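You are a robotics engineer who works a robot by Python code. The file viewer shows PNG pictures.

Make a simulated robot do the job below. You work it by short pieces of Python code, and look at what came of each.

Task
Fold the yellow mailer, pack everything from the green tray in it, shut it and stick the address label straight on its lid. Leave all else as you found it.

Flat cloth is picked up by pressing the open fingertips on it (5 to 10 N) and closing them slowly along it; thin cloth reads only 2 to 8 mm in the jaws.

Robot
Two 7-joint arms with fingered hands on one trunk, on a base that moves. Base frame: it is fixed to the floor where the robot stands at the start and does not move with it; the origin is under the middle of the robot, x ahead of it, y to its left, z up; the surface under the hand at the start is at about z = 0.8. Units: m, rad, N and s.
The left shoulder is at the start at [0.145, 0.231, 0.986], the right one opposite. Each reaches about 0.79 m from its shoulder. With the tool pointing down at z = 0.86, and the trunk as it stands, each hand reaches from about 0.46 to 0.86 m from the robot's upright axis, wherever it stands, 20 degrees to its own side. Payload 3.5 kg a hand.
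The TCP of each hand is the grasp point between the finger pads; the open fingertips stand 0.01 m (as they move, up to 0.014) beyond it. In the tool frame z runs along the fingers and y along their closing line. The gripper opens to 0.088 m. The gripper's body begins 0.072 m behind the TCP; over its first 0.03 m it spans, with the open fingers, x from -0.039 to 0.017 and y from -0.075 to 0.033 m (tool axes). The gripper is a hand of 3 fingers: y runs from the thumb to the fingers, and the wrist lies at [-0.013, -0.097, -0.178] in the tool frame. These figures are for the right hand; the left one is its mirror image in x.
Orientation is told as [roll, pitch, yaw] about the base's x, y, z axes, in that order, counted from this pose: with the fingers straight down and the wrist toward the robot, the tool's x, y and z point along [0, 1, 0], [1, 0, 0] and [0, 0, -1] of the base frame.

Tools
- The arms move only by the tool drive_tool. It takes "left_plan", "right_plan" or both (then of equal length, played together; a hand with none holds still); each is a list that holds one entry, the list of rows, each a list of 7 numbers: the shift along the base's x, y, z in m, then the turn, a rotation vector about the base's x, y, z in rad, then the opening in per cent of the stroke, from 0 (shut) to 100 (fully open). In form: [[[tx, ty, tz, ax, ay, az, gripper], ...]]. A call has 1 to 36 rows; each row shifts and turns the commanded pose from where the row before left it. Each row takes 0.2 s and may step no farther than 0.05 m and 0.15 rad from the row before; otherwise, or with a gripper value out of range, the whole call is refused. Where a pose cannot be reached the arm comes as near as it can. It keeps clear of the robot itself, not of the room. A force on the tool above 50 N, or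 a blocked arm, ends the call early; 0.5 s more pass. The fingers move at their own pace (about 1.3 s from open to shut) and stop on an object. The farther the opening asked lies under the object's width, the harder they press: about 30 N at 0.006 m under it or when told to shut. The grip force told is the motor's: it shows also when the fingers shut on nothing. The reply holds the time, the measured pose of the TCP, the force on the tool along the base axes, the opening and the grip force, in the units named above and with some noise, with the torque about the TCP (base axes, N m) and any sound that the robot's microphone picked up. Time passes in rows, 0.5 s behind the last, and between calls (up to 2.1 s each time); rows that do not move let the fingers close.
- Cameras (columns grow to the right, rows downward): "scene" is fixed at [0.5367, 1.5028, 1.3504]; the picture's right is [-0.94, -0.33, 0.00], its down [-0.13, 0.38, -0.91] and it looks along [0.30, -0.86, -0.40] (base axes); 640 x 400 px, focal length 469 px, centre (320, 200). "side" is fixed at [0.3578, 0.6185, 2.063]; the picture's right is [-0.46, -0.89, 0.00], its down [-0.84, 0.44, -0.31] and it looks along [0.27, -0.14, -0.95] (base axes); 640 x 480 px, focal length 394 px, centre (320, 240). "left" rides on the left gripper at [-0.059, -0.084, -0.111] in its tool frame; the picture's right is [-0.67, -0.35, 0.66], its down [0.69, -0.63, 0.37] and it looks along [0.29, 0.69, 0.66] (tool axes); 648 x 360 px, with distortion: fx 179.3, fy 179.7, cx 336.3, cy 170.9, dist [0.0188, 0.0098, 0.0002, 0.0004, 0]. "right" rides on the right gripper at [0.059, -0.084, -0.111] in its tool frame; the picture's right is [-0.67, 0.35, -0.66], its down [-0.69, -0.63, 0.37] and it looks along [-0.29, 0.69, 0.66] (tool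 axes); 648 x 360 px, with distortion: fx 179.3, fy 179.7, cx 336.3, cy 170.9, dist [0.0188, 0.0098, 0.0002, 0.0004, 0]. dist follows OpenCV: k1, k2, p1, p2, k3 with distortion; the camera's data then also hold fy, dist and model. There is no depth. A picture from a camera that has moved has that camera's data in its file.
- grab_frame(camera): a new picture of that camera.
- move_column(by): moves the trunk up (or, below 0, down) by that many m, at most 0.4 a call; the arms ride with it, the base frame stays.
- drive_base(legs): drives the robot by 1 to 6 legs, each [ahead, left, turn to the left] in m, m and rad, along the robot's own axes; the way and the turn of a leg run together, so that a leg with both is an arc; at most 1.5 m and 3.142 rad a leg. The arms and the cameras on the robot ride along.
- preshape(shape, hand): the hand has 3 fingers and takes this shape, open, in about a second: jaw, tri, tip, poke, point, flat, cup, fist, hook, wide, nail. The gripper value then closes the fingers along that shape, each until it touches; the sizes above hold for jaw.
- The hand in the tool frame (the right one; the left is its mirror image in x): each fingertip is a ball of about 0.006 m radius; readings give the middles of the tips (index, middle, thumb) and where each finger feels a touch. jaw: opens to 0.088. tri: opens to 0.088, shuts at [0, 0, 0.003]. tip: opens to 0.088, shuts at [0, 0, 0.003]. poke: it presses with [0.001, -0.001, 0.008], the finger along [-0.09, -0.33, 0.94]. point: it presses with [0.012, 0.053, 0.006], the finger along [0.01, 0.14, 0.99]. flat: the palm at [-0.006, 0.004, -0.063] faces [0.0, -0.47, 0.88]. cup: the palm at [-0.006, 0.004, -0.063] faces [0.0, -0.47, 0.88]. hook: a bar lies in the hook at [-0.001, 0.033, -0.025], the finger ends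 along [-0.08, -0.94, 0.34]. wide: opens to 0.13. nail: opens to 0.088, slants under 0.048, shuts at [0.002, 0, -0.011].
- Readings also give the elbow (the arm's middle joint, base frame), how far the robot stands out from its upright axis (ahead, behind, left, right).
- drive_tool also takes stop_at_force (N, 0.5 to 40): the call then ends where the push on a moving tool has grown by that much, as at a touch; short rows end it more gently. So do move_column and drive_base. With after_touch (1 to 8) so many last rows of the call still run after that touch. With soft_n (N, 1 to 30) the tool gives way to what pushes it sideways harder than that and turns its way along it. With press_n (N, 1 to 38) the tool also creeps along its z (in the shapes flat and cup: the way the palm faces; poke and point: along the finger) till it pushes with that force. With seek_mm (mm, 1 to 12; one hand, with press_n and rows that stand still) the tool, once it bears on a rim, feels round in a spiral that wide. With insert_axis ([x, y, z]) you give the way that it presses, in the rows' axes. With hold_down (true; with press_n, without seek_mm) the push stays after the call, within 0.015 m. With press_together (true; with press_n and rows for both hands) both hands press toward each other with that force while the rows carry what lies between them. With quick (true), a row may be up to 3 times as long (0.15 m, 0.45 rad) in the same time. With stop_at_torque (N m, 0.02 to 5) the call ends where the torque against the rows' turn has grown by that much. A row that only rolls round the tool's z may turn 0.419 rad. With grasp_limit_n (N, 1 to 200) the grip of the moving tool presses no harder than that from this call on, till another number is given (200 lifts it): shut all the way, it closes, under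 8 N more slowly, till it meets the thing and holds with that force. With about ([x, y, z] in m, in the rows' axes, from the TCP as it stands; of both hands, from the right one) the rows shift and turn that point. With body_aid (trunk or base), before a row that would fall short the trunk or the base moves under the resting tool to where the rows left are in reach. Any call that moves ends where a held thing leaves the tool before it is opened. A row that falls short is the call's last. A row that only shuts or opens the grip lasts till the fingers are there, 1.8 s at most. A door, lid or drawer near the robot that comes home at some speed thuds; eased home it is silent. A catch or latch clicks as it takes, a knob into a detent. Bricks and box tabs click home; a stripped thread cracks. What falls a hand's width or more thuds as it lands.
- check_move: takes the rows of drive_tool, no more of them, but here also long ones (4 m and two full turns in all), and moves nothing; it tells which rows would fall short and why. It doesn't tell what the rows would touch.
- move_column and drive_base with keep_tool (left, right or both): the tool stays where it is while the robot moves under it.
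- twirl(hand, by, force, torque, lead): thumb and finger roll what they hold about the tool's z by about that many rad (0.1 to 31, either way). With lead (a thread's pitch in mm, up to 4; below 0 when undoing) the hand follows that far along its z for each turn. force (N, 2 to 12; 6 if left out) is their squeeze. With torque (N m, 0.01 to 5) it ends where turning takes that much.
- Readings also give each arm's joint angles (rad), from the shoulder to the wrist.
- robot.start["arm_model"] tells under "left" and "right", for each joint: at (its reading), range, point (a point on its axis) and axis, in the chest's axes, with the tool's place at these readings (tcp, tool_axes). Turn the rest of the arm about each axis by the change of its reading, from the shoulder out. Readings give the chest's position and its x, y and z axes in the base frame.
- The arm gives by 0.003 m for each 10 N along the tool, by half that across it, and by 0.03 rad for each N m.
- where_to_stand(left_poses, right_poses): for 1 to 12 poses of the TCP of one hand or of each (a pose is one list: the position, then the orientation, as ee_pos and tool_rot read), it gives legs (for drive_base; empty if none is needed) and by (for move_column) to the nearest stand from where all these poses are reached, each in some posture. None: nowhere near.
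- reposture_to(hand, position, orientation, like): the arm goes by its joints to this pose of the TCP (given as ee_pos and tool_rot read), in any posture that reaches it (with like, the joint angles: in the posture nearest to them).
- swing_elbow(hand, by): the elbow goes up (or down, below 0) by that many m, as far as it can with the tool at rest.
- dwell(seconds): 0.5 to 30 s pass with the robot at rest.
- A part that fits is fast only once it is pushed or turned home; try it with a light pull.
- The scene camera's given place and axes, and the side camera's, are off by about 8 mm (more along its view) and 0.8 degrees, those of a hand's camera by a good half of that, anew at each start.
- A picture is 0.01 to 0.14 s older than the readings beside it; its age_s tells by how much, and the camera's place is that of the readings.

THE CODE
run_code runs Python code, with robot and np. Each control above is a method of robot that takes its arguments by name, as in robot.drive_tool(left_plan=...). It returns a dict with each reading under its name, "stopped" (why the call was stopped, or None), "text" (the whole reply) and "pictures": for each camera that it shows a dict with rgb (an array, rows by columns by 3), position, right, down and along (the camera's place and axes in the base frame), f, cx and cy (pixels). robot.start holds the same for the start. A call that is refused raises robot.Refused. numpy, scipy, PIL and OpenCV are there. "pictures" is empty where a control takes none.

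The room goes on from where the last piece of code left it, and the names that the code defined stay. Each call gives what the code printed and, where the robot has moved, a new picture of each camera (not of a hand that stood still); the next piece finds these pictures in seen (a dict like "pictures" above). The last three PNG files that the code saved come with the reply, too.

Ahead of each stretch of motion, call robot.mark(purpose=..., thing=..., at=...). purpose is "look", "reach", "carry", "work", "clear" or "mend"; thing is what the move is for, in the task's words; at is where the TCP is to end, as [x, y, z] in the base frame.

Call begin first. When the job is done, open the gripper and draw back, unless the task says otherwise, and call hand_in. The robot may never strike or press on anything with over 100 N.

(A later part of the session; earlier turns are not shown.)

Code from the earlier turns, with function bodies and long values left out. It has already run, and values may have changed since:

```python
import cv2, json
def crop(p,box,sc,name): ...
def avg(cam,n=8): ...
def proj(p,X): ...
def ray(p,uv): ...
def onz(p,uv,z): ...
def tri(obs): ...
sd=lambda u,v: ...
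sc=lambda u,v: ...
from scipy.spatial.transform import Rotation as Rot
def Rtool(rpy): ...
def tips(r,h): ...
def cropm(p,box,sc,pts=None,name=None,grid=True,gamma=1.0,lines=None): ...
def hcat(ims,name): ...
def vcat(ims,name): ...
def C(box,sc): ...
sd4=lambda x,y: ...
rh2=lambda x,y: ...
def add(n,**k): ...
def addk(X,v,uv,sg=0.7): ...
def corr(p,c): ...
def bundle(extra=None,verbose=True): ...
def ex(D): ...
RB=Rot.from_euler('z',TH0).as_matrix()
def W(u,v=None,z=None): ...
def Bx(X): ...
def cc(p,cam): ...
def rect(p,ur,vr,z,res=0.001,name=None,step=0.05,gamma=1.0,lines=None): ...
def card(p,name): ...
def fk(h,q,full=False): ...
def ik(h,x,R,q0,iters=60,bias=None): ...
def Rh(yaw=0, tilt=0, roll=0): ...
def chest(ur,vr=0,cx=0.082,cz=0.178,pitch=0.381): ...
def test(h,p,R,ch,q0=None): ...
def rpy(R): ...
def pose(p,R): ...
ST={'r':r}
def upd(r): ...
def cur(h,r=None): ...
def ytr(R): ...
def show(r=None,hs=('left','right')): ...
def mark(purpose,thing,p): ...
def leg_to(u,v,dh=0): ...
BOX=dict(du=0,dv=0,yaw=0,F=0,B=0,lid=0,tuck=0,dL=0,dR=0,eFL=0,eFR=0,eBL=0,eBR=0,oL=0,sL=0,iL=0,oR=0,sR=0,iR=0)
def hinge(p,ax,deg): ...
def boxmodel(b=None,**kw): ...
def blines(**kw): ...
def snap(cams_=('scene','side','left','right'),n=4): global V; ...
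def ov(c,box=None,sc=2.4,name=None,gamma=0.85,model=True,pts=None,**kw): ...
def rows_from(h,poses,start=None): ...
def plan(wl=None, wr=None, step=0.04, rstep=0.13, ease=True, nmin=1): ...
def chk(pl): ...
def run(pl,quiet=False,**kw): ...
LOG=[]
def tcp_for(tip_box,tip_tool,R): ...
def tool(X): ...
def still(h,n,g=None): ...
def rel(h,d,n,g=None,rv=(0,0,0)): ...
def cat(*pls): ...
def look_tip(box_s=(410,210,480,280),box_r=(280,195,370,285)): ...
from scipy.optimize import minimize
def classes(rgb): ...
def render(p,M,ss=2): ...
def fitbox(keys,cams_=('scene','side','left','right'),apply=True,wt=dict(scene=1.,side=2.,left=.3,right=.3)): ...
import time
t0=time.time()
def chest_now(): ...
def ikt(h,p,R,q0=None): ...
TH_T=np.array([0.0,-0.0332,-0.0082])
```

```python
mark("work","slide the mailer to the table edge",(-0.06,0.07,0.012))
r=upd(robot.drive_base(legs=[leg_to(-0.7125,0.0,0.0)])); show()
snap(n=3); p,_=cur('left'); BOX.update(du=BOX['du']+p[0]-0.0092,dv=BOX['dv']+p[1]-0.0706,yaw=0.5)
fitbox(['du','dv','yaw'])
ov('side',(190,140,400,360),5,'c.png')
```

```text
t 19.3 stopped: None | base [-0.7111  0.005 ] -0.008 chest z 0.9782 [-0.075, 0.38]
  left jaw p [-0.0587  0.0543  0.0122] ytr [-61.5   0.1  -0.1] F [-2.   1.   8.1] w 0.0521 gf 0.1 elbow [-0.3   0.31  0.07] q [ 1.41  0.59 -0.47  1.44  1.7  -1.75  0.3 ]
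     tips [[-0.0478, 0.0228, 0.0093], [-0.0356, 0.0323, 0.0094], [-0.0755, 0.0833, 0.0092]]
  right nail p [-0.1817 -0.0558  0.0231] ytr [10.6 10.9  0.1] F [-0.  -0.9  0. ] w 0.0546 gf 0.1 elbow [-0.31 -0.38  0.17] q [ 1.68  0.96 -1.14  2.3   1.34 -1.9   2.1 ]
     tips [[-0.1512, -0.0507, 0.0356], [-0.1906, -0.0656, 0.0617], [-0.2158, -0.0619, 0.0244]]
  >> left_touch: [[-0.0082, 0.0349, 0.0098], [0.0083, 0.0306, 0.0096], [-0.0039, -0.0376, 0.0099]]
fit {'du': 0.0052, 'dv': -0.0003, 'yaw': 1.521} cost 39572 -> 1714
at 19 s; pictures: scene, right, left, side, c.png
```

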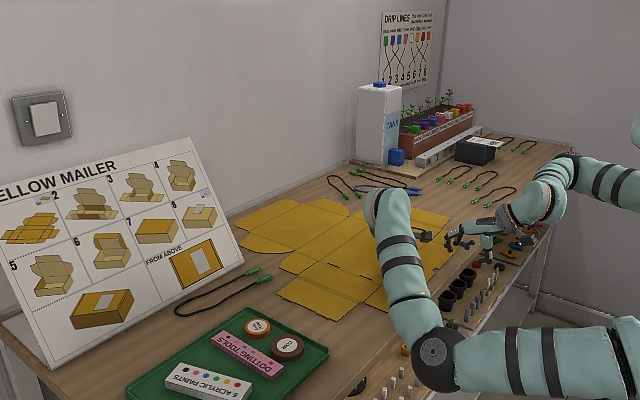

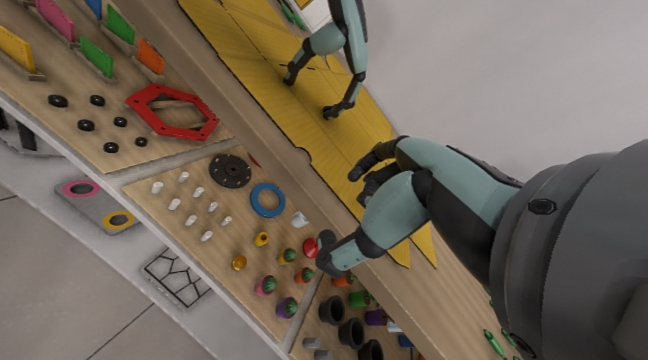

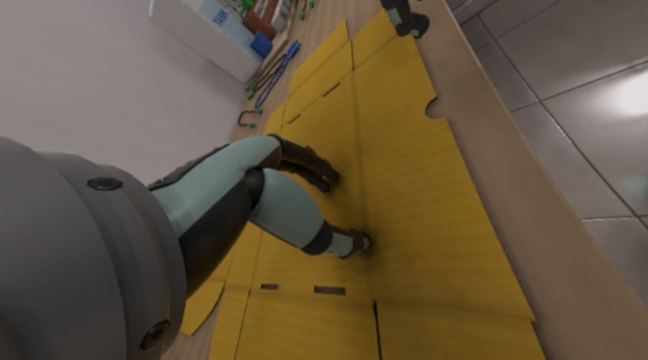

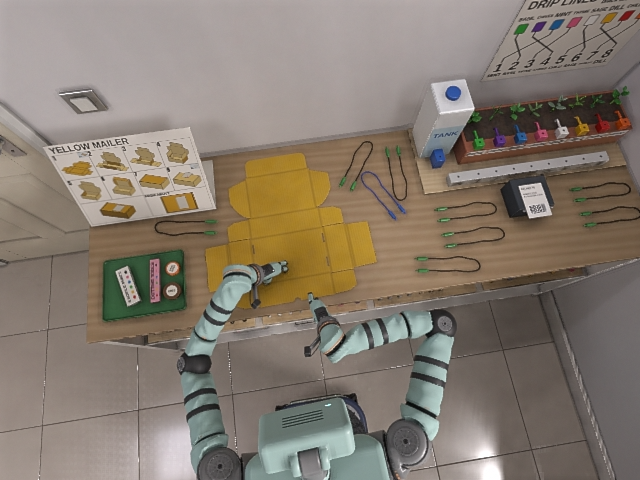

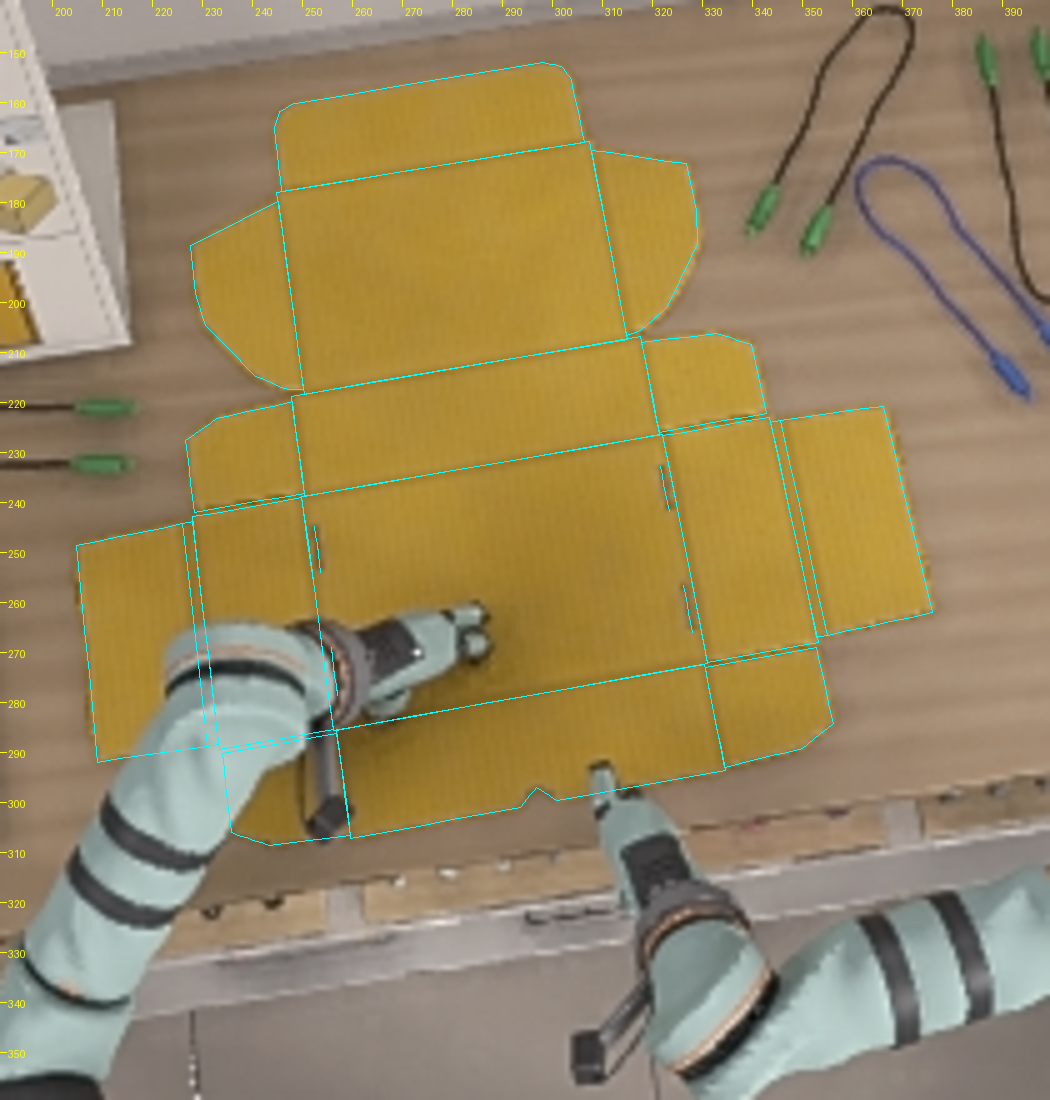

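```python
mark("mend","slide the mailer to the table edge",(0.01,0.05,0.013))
RF=Rh(10,19); pr=tcp_for((-0.228,-0.05,-0.0085),TH_T,RF)
pl=plan([((-0.04,0.053,0.021),Rh(-60),90),((0.005,0.05,0.02),Rh(-60),100),((0.012,0.05,0.014),Rh(-60),100)],[((-0.19,-0.05,0.02),Rh(10,15),62),(pr+[0,0,0.006],RF,62),(pr,RF,62)],step=0.02)
chk(pl); run(pl,quiet=True)
run(still('left',3),press_n=7,hold_down=True)
mark("work","slide the mailer to the table edge",(-0.053,0.05,0.012))
run(rel('left',(-0.065,0,0),6),press_n=7,hold_down=True,quiet=True); show()
snap(n=3); BOX.update(du=-0.058)
fitbox(['du','dv','yaw'])
ov('side',(190,140,400,360),5,'c.png')
```

```text
check 5 rows: every row is in reach
left fingertips at the last pose, as now bent (base frame): [[0.745, 0.559, 0.81], [0.759, 0.564, 0.81], [0.736, 0.624, 0.81]]
right fingertips at the last pose, as now bent (base frame): [[0.546, 0.563, 0.812], [0.5, 0.562, 0.831], [0.483, 0.572, 0.791]]
t 22.3 stopped: None | base [-0.7109  0.0051] -0.008 chest z 0.9788 [-0.075, 0.38]
  left jaw p [0.0135 0.049  0.0115] ytr [-59.9   0.4   0.3] F [0.5 0.2 4.8] w 0.0855 gf 0.1 elbow [-0.27  0.26  0.1 ] q [ 1.58  0.47 -0.45  0.99  1.63 -1.64  0.02]
     tips [[0.0347, 0.0042, 0.0099], [0.0461, 0.0102, 0.0094], [-0.0112, 0.0926, 0.0098]]
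  >> left_mean force: [0.67, 0.28, 3.3]
  >> left_still pressing with: 7
  >> left_touch: [-, [0.008, 0.0519, 0.0096], -]
  >> right_mean force: [-0.02, -0.01, 0.06]
  >> left joints allow a turn about the tool's z of: [0.349, -2.094]
t 24.0 stopped: None | base [-0.7109  0.0051] -0.008 chest z 0.9788 [-0.075, 0.38]
  left jaw p [-0.052   0.0489  0.0116] ytr [-59.9   0.9   0.4] F [3.8 0.6 8.5] w 0.0867 gf 0.1 elbow [-0.29  0.31  0.07] q [ 1.42  0.58 -0.48  1.44  1.66 -1.71  0.31]
     tips [[-0.0308, 0.0041, 0.0105], [-0.0194, 0.0096, 0.0098], [-0.0774, 0.0931, 0.0095]]
  right nail p [-0.1949 -0.0429 -0.0029] ytr [10.  19.   0.1] F [-0.9  0.9 -0.9] w 0.0546 gf 0.1 elbow [-0.3  -0.37  0.13] q [ 1.6   0.89 -1.24  2.38  1.1  -2.02  2.27]
     tips [[-0.1664, -0.0385, 0.0138], [-0.2092, -0.0536, 0.0338], [-0.229, -0.0487, -0.0064]]
  >> left_still pressing with: 7
  >> left_touch: [-, [0.0074, 0.0534, 0.009], -]
  >> left joints allow a turn about the tool's z of: [1.047, -1.92]
fit {'du': 0.0054, 'dv': -0.0003, 'yaw': 1.479} cost 33848 -> 1641
at 24 s; pictures: scene, right, left, side, c.png
```

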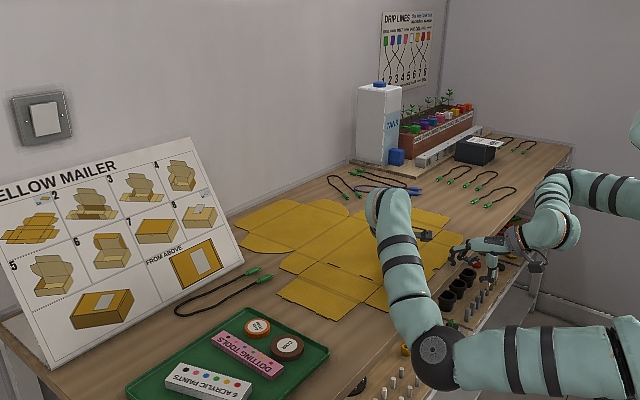

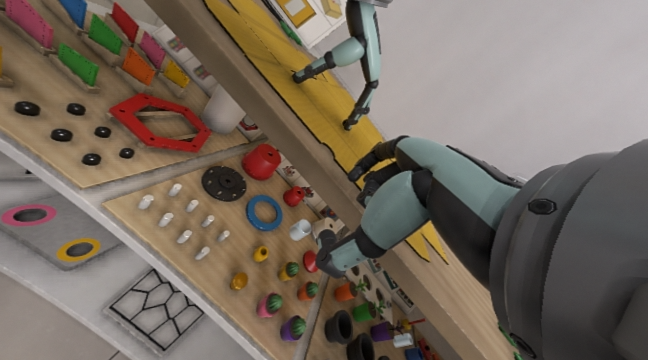

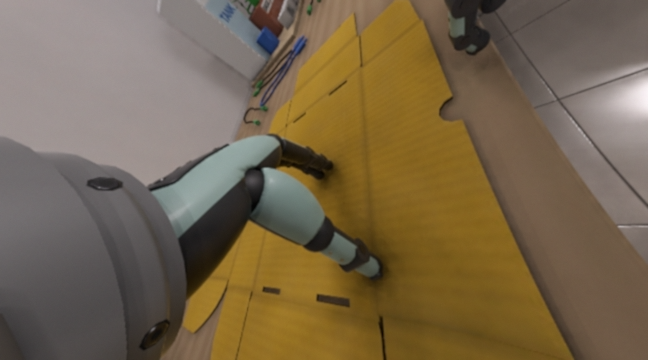

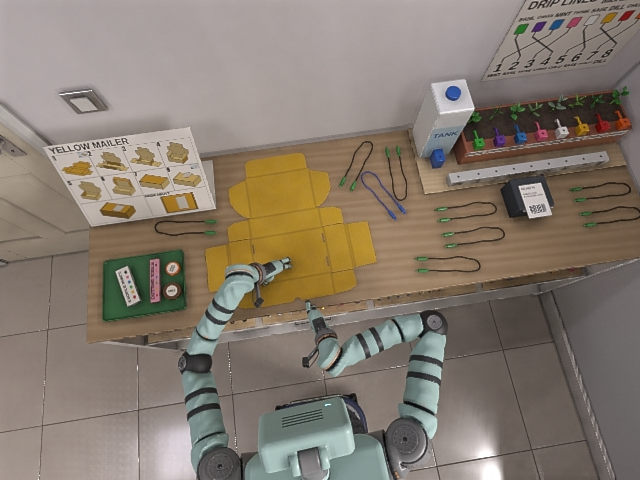

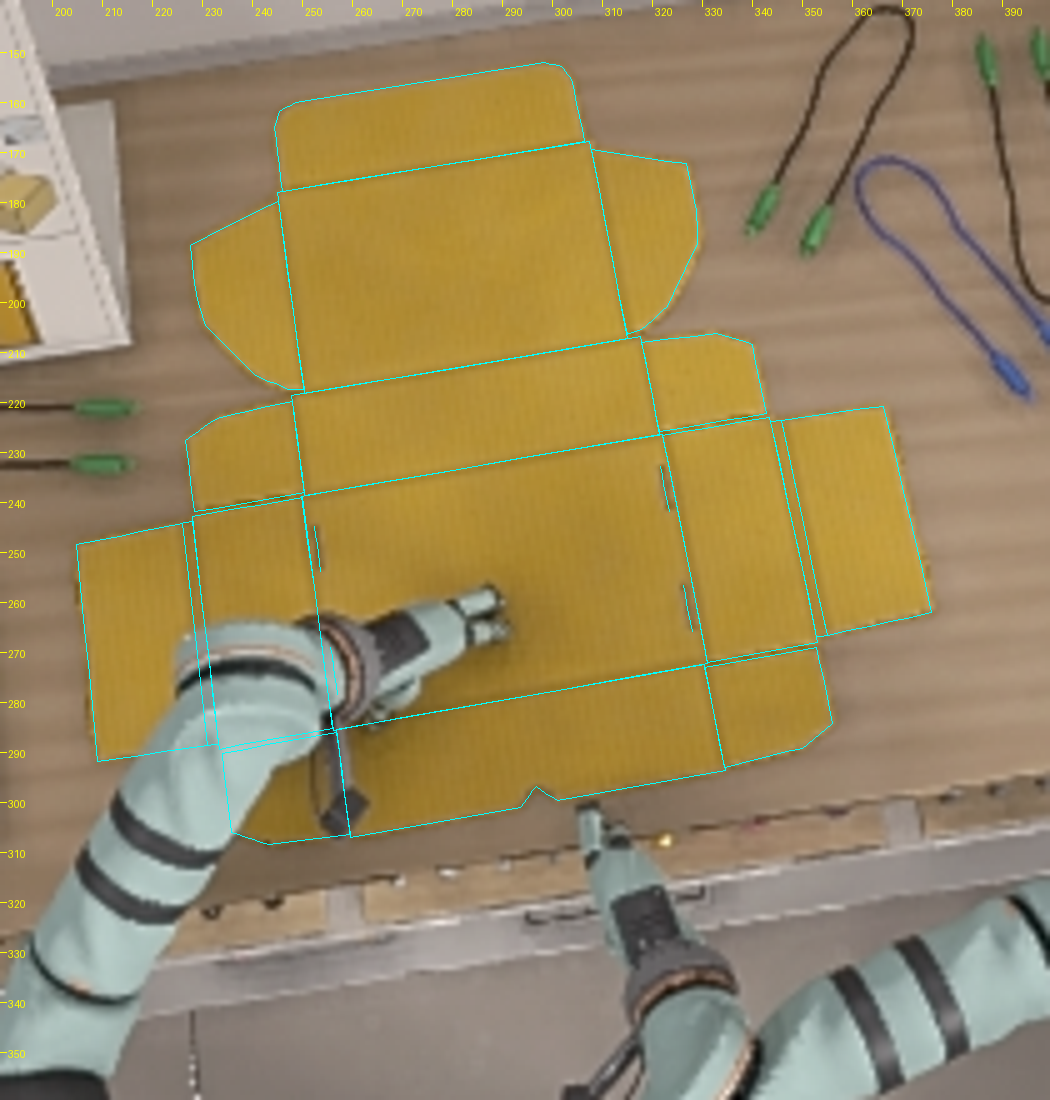

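```python
IXL=np.array([-0.0048,0.0486,0.0027]); IXR=np.array([-0.0006,0.0486,0.0024])
RL=Rh(-5,-6); RR=Rh(5,-6)
pL=tcp_for((0.087,0.230,0.011),IXL,RL); pR=tcp_for((0.099,-0.232,0.011),IXR,RR)
pl=plan([((-0.05,0.07,0.04),Rh(-52),100),((0.0,0.18,0.055),Rh(-22,-3),100),(pL+[0,0,0.02],RL,100),(pL,RL,100)],
        [((-0.195,-0.06,0.04),Rh(10,14),70),((-0.05,-0.19,0.06),Rh(7,2),100),(pR+[0,0,0.02],RR,100),(pR,RR,100)],step=0.04)
o=chk(pl)
for h,p,R in(('left',pL,RL),('right',pR,RR)):
    q,e,pts=ikt(h,p,R); print(e,q.round(2),pts[3])
```

```text
check 11 rows: every row is in reach
left fingertips at the last pose, as now bent (base frame): [[0.871, 0.739, 0.807], [0.877, 0.752, 0.806], [0.782, 0.783, 0.82]]
right fingertips at the last pose, as now bent (base frame): [[0.722, 0.299, 0.819], [0.689, 0.299, 0.856], [0.658, 0.315, 0.827]]
7.112295238075172e-06 [ 1.49  0.77 -0.49  1.13  1.39 -1.75  0.88] [-0.2901  0.3536  0.1095]
2.1987204988522848e-05 [ 1.79  0.94 -1.19  1.04  1.72 -1.34  0.83] [-0.2903 -0.3646  0.1878]
at 24 s; pictures: scene, side
```

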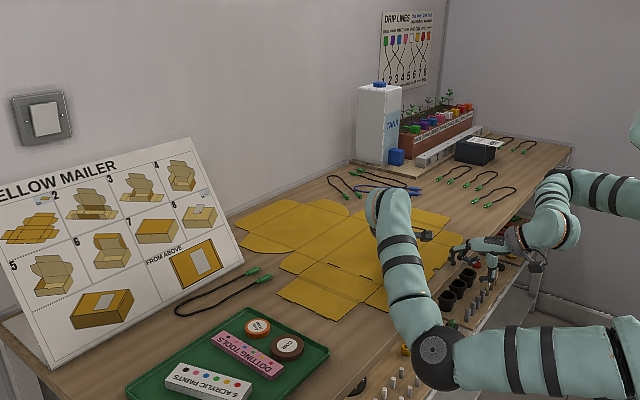

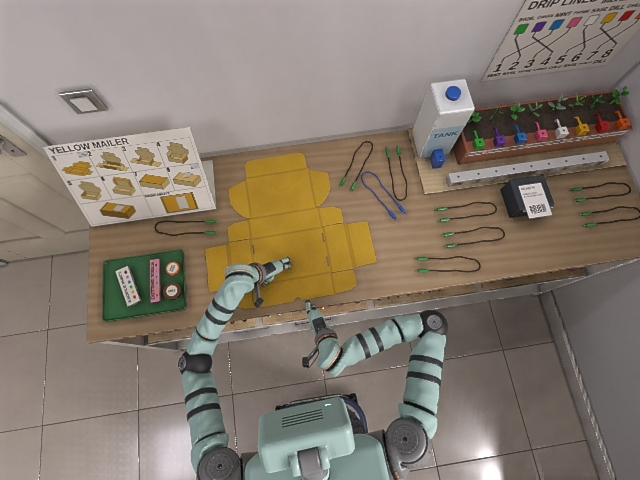

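```python
mark("mend","slide the mailer to the table edge",pL)
run(pl,quiet=True)
def both(a,b): return {**a,**b}
run(both(still('left',3),still('right',3)),press_n=2.5)
snap(n=3)
hcat([ov('left',(270,100,420,280),5,None),ov('right',(260,100,410,280),5,None)],'a.png')
```

```text
t 28.1 stopped: None | base [-0.7109  0.0051] -0.008 chest z 0.979 [-0.075, 0.38]
  left jaw p [0.0389 0.2403 0.0144] ytr [-5.1 -6.6 -0.5] F [ 0.6 -0.9  3.1] w 0.0806 gf 0.0 elbow [-0.3   0.36  0.12] q [ 1.51  0.8  -0.53  1.13  1.43 -1.73  0.88]
     tips [[0.087, 0.2318, 0.0069], [0.0891, 0.2442, 0.0059], [-0.011, 0.2446, 0.0189]]
  right nail p [ 0.0504 -0.238   0.0143] ytr [ 5.1 -5.9 -0.1] F [-0.  -0.6 -0.1] w 0.0881 gf 0.2 elbow [-0.3  -0.36  0.16] q [ 1.68  0.9  -0.94  1.05  1.6  -1.47  0.84]
     tips [[0.0988, -0.2342, 0.0078], [0.0521, -0.2458, 0.0543], [0.0007, -0.2426, 0.0187]]
  >> left_mean force: [0.53, -0.15, 1.41]
  >> left_touch: [-, [0.0087, 0.052, 0.0087], -]
  >> right_mean force: [0.03, -0.09, -0.01]
  >> left joints allow a turn about the tool's z of: [0.873, -1.222]
  >> right joints allow a turn about the tool's z of: [1.222, -0.698]
at 32 s; pictures: scene, right, left, side, a.png
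```

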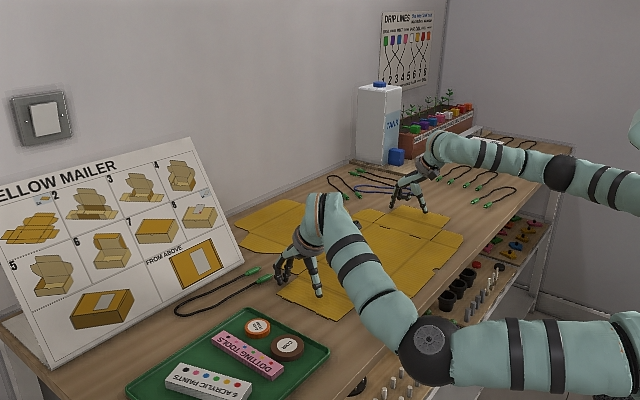

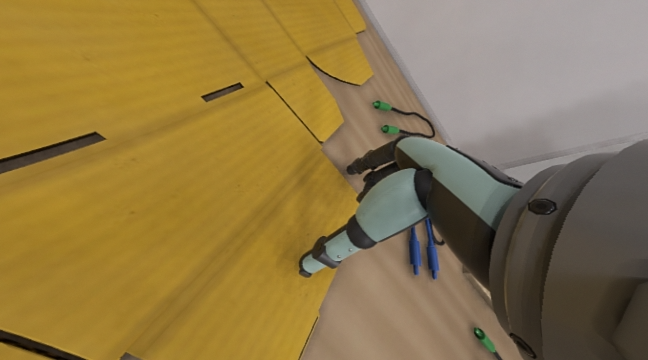

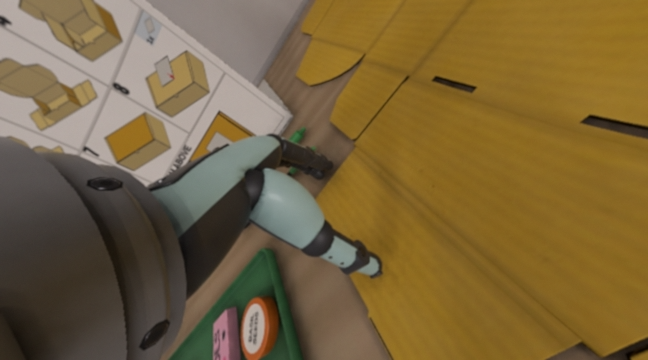

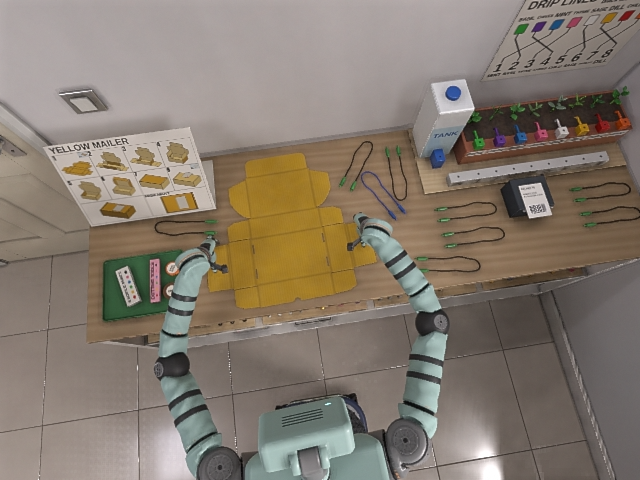

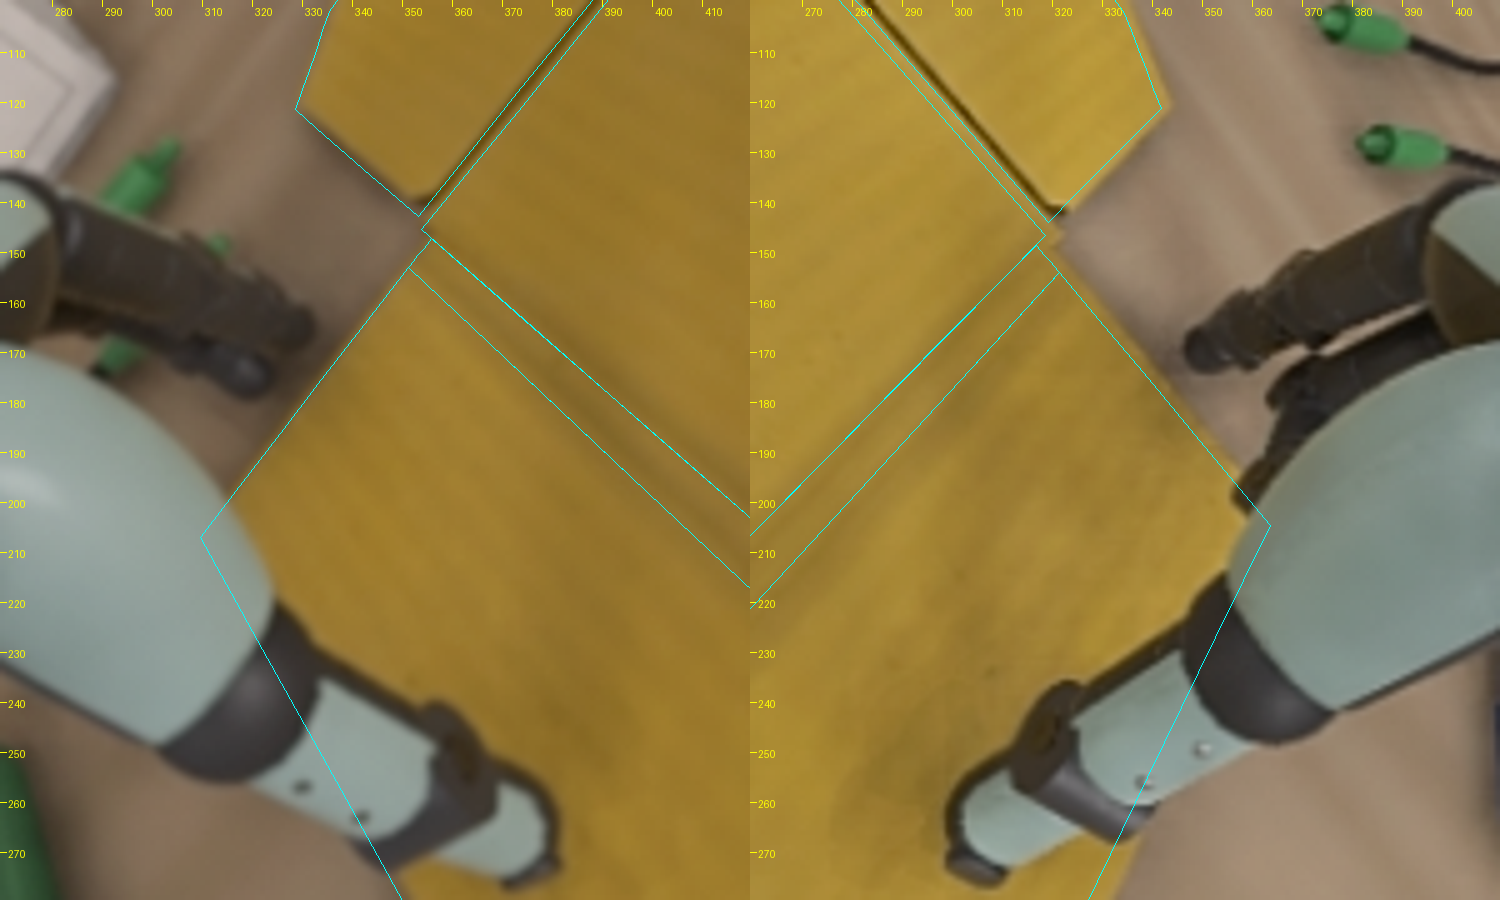

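```python
mark("work","slide the mailer to the table edge",(-0.03,0.24,0.014))
pl=both(cat(still('left',2),rel('left',(-0.006,0,0),2),rel('left',(-0.062,0,0),8)),cat(still('right',2),rel('right',(-0.008,0,0),2),rel('right',(-0.072,0,0),8)))
run(pl,press_n=2.5)
snap(n=2); BOX.update(du=-0.058,yaw=0)
fitbox(['du','dv','yaw'])
ov('side',(190,140,400,360),5,'c.png')
```

```text
t 35.3 stopped: None | base [-0.711  0.005] -0.008 chest z 0.979 [-0.075, 0.38]
  left jaw p [-0.0301  0.2401  0.0158] ytr [-5.2 -6.6 -0.3] F [ 0.7 -0.2  0.8] w 0.0811 gf 0.1 elbow [-0.33  0.41  0.1 ] q [ 1.35  0.96 -0.51  1.54  1.55 -1.86  1.14]
     tips [[0.0185, 0.231, 0.0088], [0.0201, 0.2439, 0.0072], [-0.0799, 0.2445, 0.0203]]
  right nail p [-0.0293 -0.2378  0.0116] ytr [ 5.1 -5.8 -0.1] F [-0.3  1.4  1. ] w 0.0814 gf 0.1 elbow [-0.34 -0.43  0.16] q [ 1.55  1.14 -0.94  1.56  1.62 -1.53  1.13]
     tips [[0.0192, -0.2341, 0.0051], [-0.0276, -0.2456, 0.0516], [-0.079, -0.2424, 0.0159]]
  >> left_touch: [[-0.0053, 0.0497, 0.0071], [0.0089, 0.0476, 0.0077], -]
  >> right_touch: [[0.0013, 0.0496, 0.0056], -, -]
  >> left joints allow a turn about the tool's z of: [1.571, -1.92]
  >> right joints allow a turn about the tool's z of: [1.92, -1.571]
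fit {'du': -0.0642, 'dv': 0.002, 'yaw': -1.0433} cost 5435 -> 3020
at 38 s; pictures: scene, right, left, side, c.png
```

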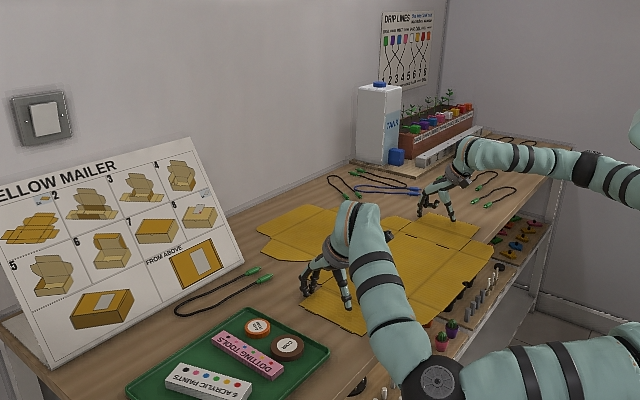

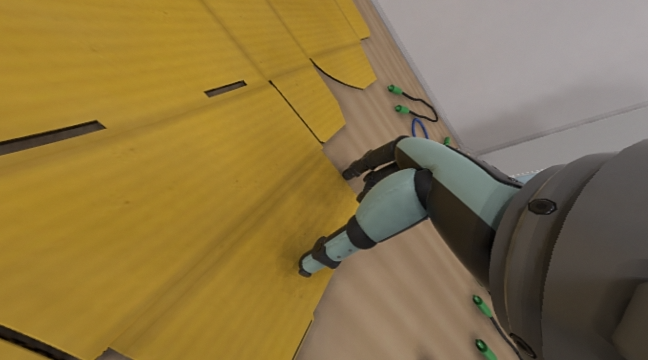

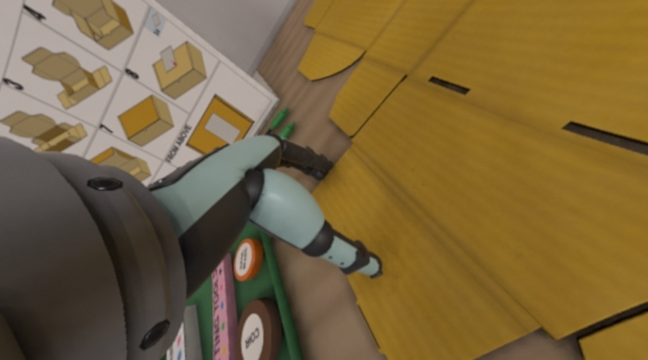

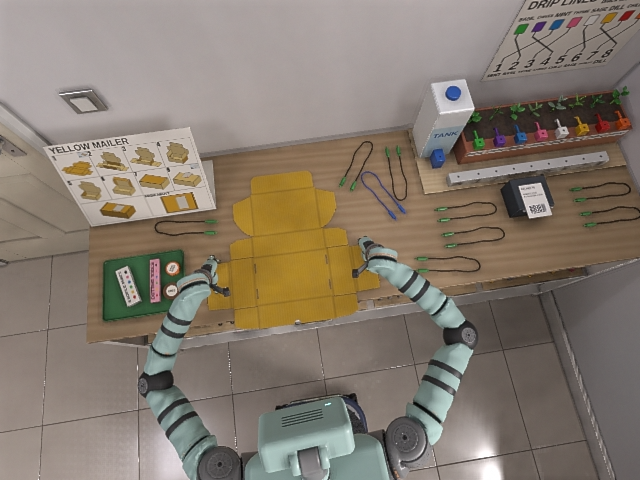

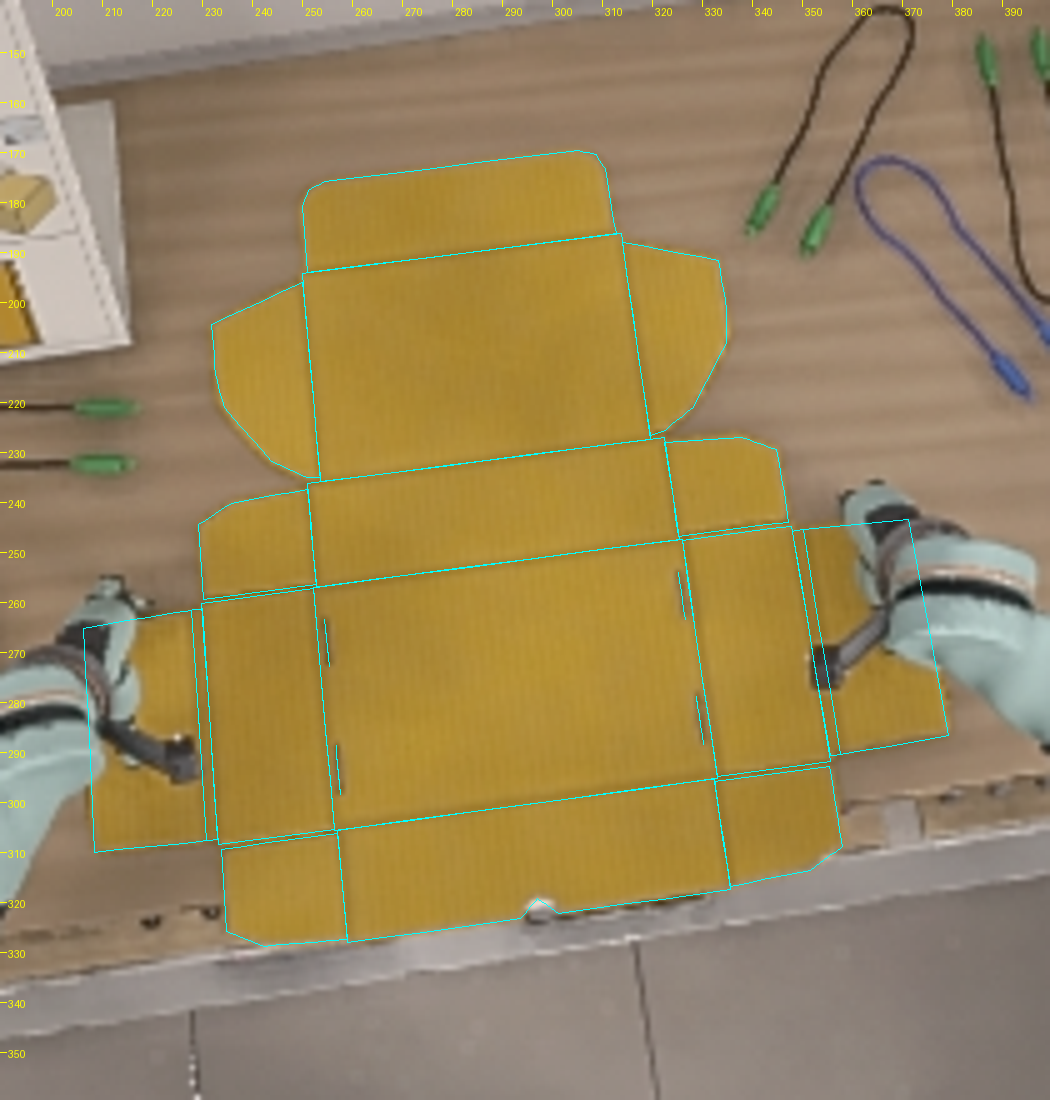

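```python
def M(p):  # mailer-fixed point -> table frame
    return Rot.from_euler('z',BOX['yaw'],degrees=True).apply(np.array(p,float))+np.array([BOX['du'],BOX['dv'],0])
def fw(th,r=0.062,v=-0.05,off=0.007):
    t=np.radians(th); return M((-0.0805-r*np.cos(t)-off*np.sin(t),v,0.001+r*np.sin(t)-off*np.cos(t)))
RF=Rh(10,19)
p0=tcp_for(fw(0,0.085)+[0,0,-0.005],TH_T,RF); p1=tcp_for(fw(0,0.063)+[0,0,-0.004],TH_T,RF)
H=M((0.008,0.065,0.0145))
mark("reach","yellow mailer: floor and front wall",p1)
pl=plan([((-0.028,0.235,0.04),Rh(-10,-4),100),((-0.045,0.13,0.05),Rh(-42),85),(H+[0,0,0.015],Rh(-60),75),(H+[0,0,0.005],Rh(-60),75),(H,Rh(-60),75)],
        [((-0.03,-0.235,0.04),Rh(5,-3),100),((-0.15,-0.11,0.06),Rh(9,13),70),(p0+[0,0,0.03],RF,62),(p0,RF,62),(p1,RF,62)],step=0.03)
chk(pl); run(pl,quiet=True)
run(still('left',2),press_n=8,hold_down=True,quiet=True); show()
snap(n=2)
hcat([ov('right',(150,60,450,360),3,None),ov('scene',(380,180,540,340),5,None)],'a.png')
```

```text
check 13 rows: every row is in reach
left fingertips at the last pose, as now bent (base frame): [[0.69, 0.578, 0.813], [0.705, 0.581, 0.812], [0.675, 0.677, 0.814]]
right fingertips at the last pose, as now bent (base frame): [[0.575, 0.56, 0.802], [0.519, 0.561, 0.83], [0.489, 0.573, 0.776]]
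t 43.6 stopped: stopped in row 1 (right hand): the held thing left the tool; the commanded pose is now the measured one | base [-0.711  0.005] -0.008 chest z 0.9787 [-0.075, 0.379]
  left jaw p [-0.055   0.0657  0.0161] ytr [-60.   -0.2  -0.1] F [ 1.  -0.4 -0.3] w 0.0659 gf 0.1 elbow [-0.3   0.32  0.08] q [ 1.42  0.63 -0.49  1.44  1.72 -1.73  0.31]
     tips [[-0.0402, 0.0293, 0.013], [-0.0279, 0.0367, 0.013], [-0.0745, 0.1003, 0.0135]]
  right nail p [-0.1779 -0.0382 -0.0065] ytr [ 9.8 19.1 -0.1] F [0.1 0.3 0. ] w 0.0543 gf 0.0 elbow [-0.3  -0.36  0.13] q [ 1.57  0.87 -1.21  2.32  1.06 -1.98  2.2 ]
     tips [[-0.1493, -0.0332, 0.0113], [-0.1924, -0.0487, 0.0302], [-0.2115, -0.0438, -0.0106]]
  >> left joints allow a turn about the tool's z of: [1.047, -1.92]
  >> stopped in row 1 (right hand): the held thing left the tool; the commanded pose is now the measured one
at 44 s; pictures: scene, right, left, side, a.png
```

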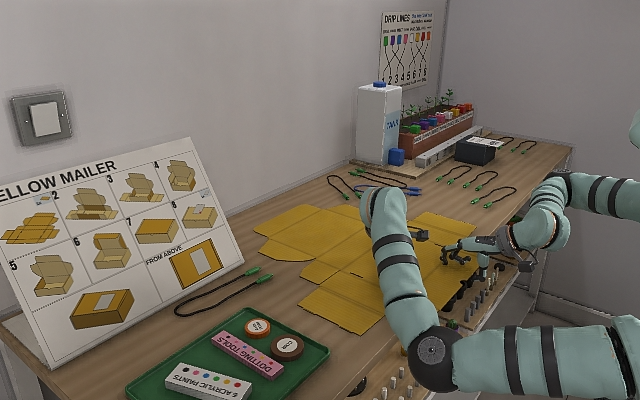

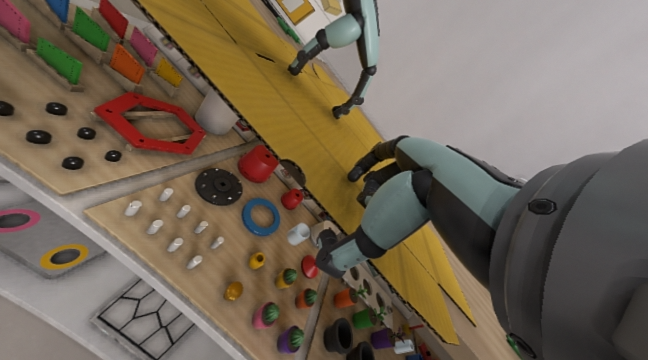

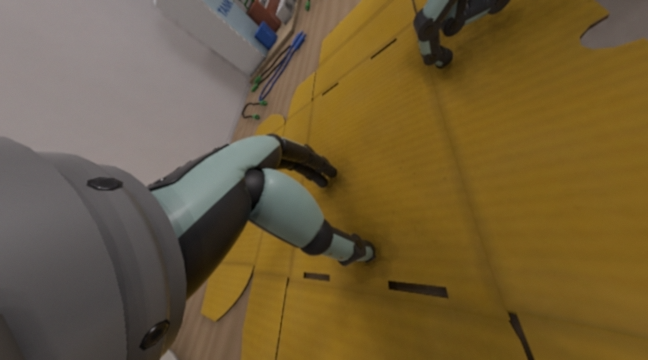

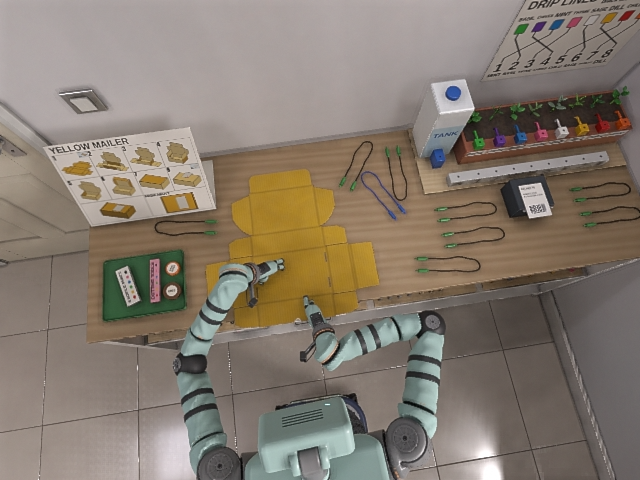

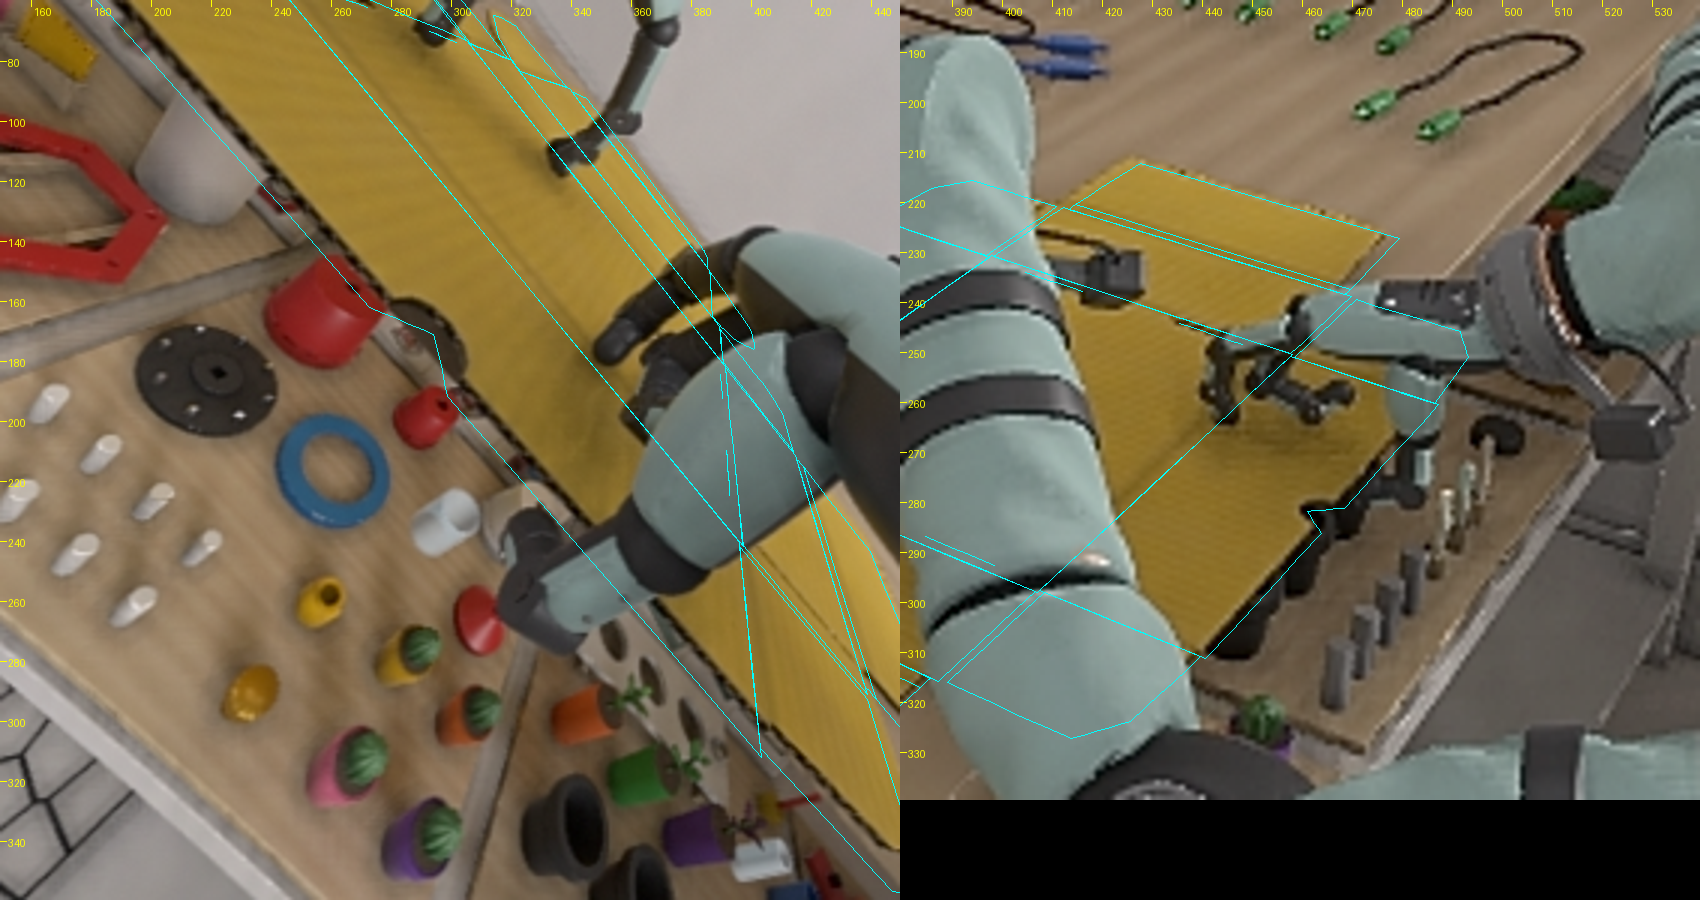

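```python
show(LOG[-2])
fitbox(['du','dv','yaw','F'])
T=np.vstack([tips(ST['r'],'left'),tips(ST['r'],'right')])
hcat([ov('right',(240,130,400,300),5,None,pts=T,gamma=0.7),ov('scene',(420,220,520,320),8,None,pts=T,gamma=0.7)],'a.png')
print(fw(0,0.0705,off=0))
```

```text
t 42.9 stopped: stopped in row 13 (right hand): the held thing left the tool; the commanded pose is now the measured one | base [-0.7109  0.0051] -0.008 chest z 0.9787 [-0.075, 0.379]
  left jaw p [-0.0548  0.0654  0.0158] ytr [-60.   -0.2  -0.1] F [ 0.8  1.  -0.5] w 0.0659 gf 0.1 elbow [-0.3   0.32  0.08] q [ 1.42  0.63 -0.49  1.44  1.72 -1.73  0.31]
     tips [[-0.04, 0.029, 0.0127], [-0.0277, 0.0364, 0.0127], [-0.0743, 0.1, 0.0132]]
  right nail p [-0.1779 -0.0383 -0.0065] ytr [ 9.8 19.1 -0.1] F [ 0.8 -0.1  0. ] w 0.0544 gf 0.0 elbow [-0.3  -0.36  0.13] q [ 1.57  0.87 -1.21  2.32  1.06 -1.98  2.2 ]
     tips [[-0.1483, -0.0335, 0.011], [-0.1923, -0.0488, 0.0302], [-0.2115, -0.0439, -0.0106]]
  >> left joints allow a turn about the tool's z of: [1.047, -1.92]
  >> right joints allow a turn about the tool's z of: [0.349, -5.585]
  >> stopped in row 13 (right hand): the held thing left the tool; the commanded pose is now the measured one
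fit {'du': -0.0598, 'dv': 0.0026, 'yaw': -0.3148, 'F': 1.8844} cost 4083 -> 2333
[-0.2111 -0.0466  0.001 ]
at 44 s; pictures: a.png
```

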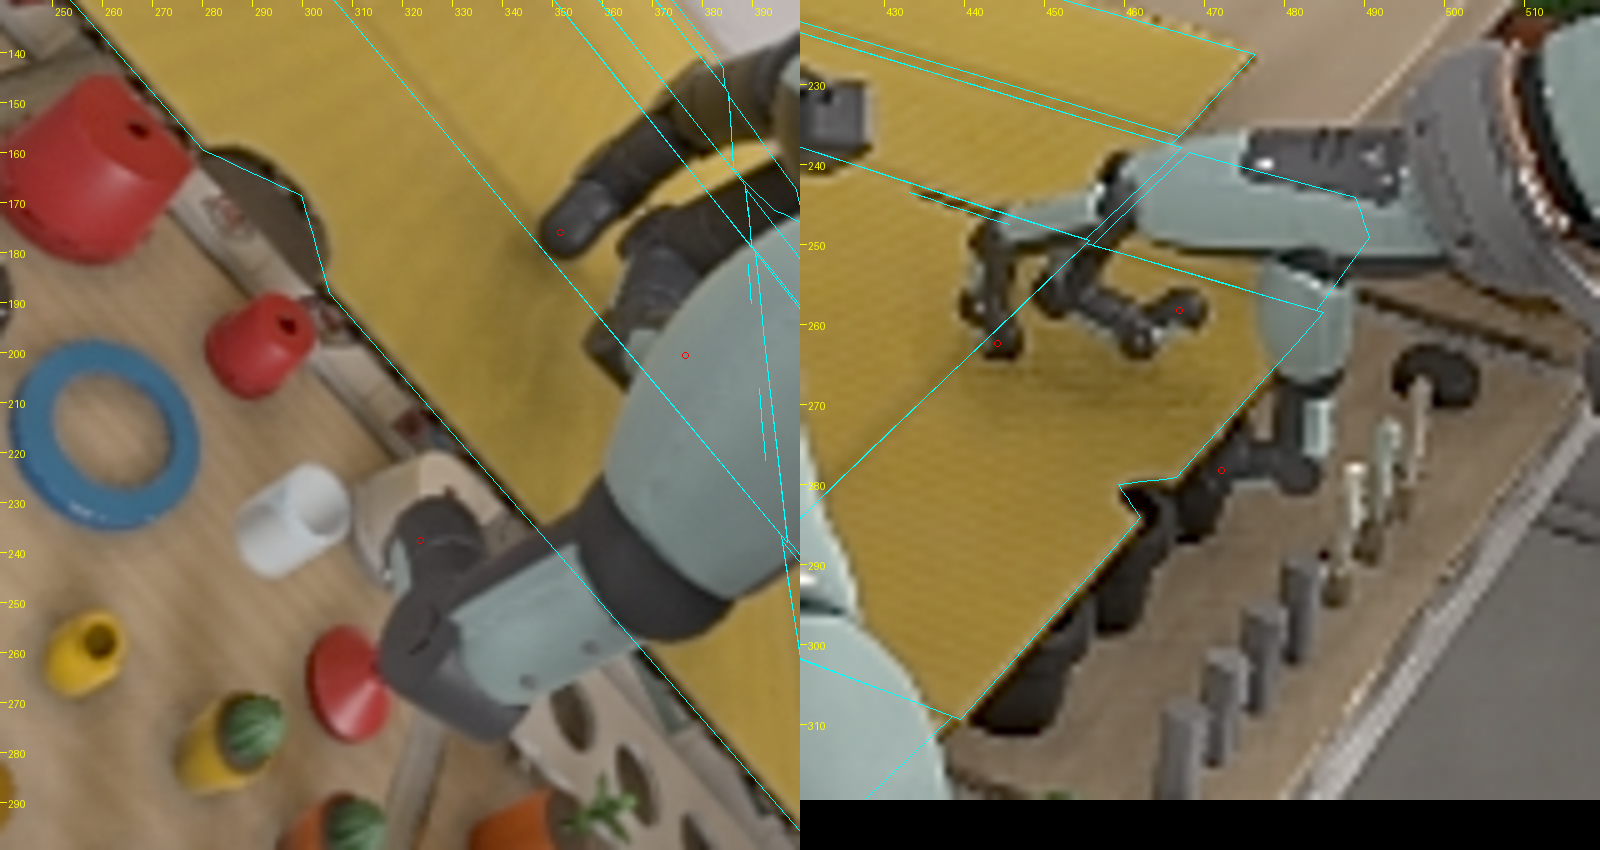

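```python
mark("work","hold the mailer's floor down",(-0.055,0.066,0.012))
run(still('left',3),press_n=8,hold_down=True)
def arc(ths,f,R,tip,g=None): return [(tcp_for(f(t),tip,R if not callable(R) else R(t)),R if not callable(R) else R(t),g) for t in ths]
fwv=lambda t:fw(t,0.062-0.003*min(1,t/45),v=-0.047)
way=[(tcp_for(fw(0,0.062,v=-0.047)+[0,0,-0.003],TH_T,RF),RF,None)]
mark("work","raise the front wall",tcp_for(fwv(110),TH_T,RF))
run(plan(None,way,step=0.005,ease=False),quiet=True)
pl=plan(None,arc([5,15,30,45,60,75,90,100,110],fwv,RF,TH_T),step=0.014); pl=cat(pl,still('right',4)); chk(pl)
run(pl,quiet=True); show()
snap(n=2); BOX['F']=110
fitbox(['du','dv','yaw','F'])
ov('right',None,2.4,'a.png'); ov('side',(190,160,400,360),5,'c.png')
```

```text
t 44.5 stopped: None | base [-0.711  0.005] -0.008 chest z 0.9799 [-0.075, 0.379]
  left jaw p [-0.0529  0.0662  0.0123] ytr [-59.9   0.2   0. ] F [ 0.1  0.9 10. ] w 0.0657 gf 0.0 elbow [-0.29  0.32  0.07] q [ 1.41  0.63 -0.48  1.44  1.7  -1.72  0.3 ]
     tips [[-0.0379, 0.0298, 0.0094], [-0.0247, 0.0377, 0.0086], [-0.0725, 0.1007, 0.0094]]
  >> left_mean force: [0.52, 0.33, 4.51]
  >> left_still pressing with: 8
  >> left_touch: [-, [0.0077, 0.0394, 0.0094], [-0.0028, -0.0438, 0.0085]]
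  >> right_mean force: [-0.14, 0.02, 0.09]
  >> left joints allow a turn about the tool's z of: [1.047, -1.92]
check 14 rows: every row is in reach
right fingertips at the last pose, as now bent (base frame): [[0.642, 0.537, 0.879], [0.597, 0.535, 0.899], [0.579, 0.546, 0.859]]
t 49.6 stopped: None | base [-0.711  0.005] -0.008 chest z 0.9797 [-0.075, 0.379]
  left jaw p [-0.0519  0.0666  0.0142] ytr [-59.8   0.2  -0.1] F [2.  0.7 7.3] w 0.0649 gf 0.1 elbow [-0.3   0.32  0.07] q [ 1.42  0.63 -0.48  1.44  1.71 -1.72  0.3 ]
     tips [[-0.0368, 0.0303, 0.0113], [-0.0246, 0.0386, 0.0119], [-0.0728, 0.101, 0.0111]]
  right nail p [-0.0941 -0.0395  0.0614] ytr [10.4 19.1  0.4] F [-3.1 -1.1 -2.1] w 0.0543 gf 0.1 elbow [-0.3  -0.36  0.16] q [ 1.68  0.89 -1.06  2.03  1.15 -1.72  1.84]
     tips [[-0.0655, -0.0344, 0.0792], [-0.1084, -0.0505, 0.098], [-0.1293, -0.0442, 0.0575]]
  >> left_mean force: [1.49, 0.01, 6.53]
  >> left_still pressing with: 8
  >> left_touch: [-, [0.0065, 0.0389, 0.0102], [-0.0038, -0.0438, 0.0086]]
  >> right_mean force: [-3.53, -0.9, -2.32]
  >> right_touch: [-, -, [0.0016, -0.0285, -0.0091]]
  >> right joints allow a turn about the tool's z of: [0.698, -5.236]
fit {'du': -0.0238, 'dv': 0.0086, 'yaw': 10.9519, 'F': 61.9888} cost 21782 -> 3199
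at 50 s; pictures: scene, right, side, a.png, c.png
```

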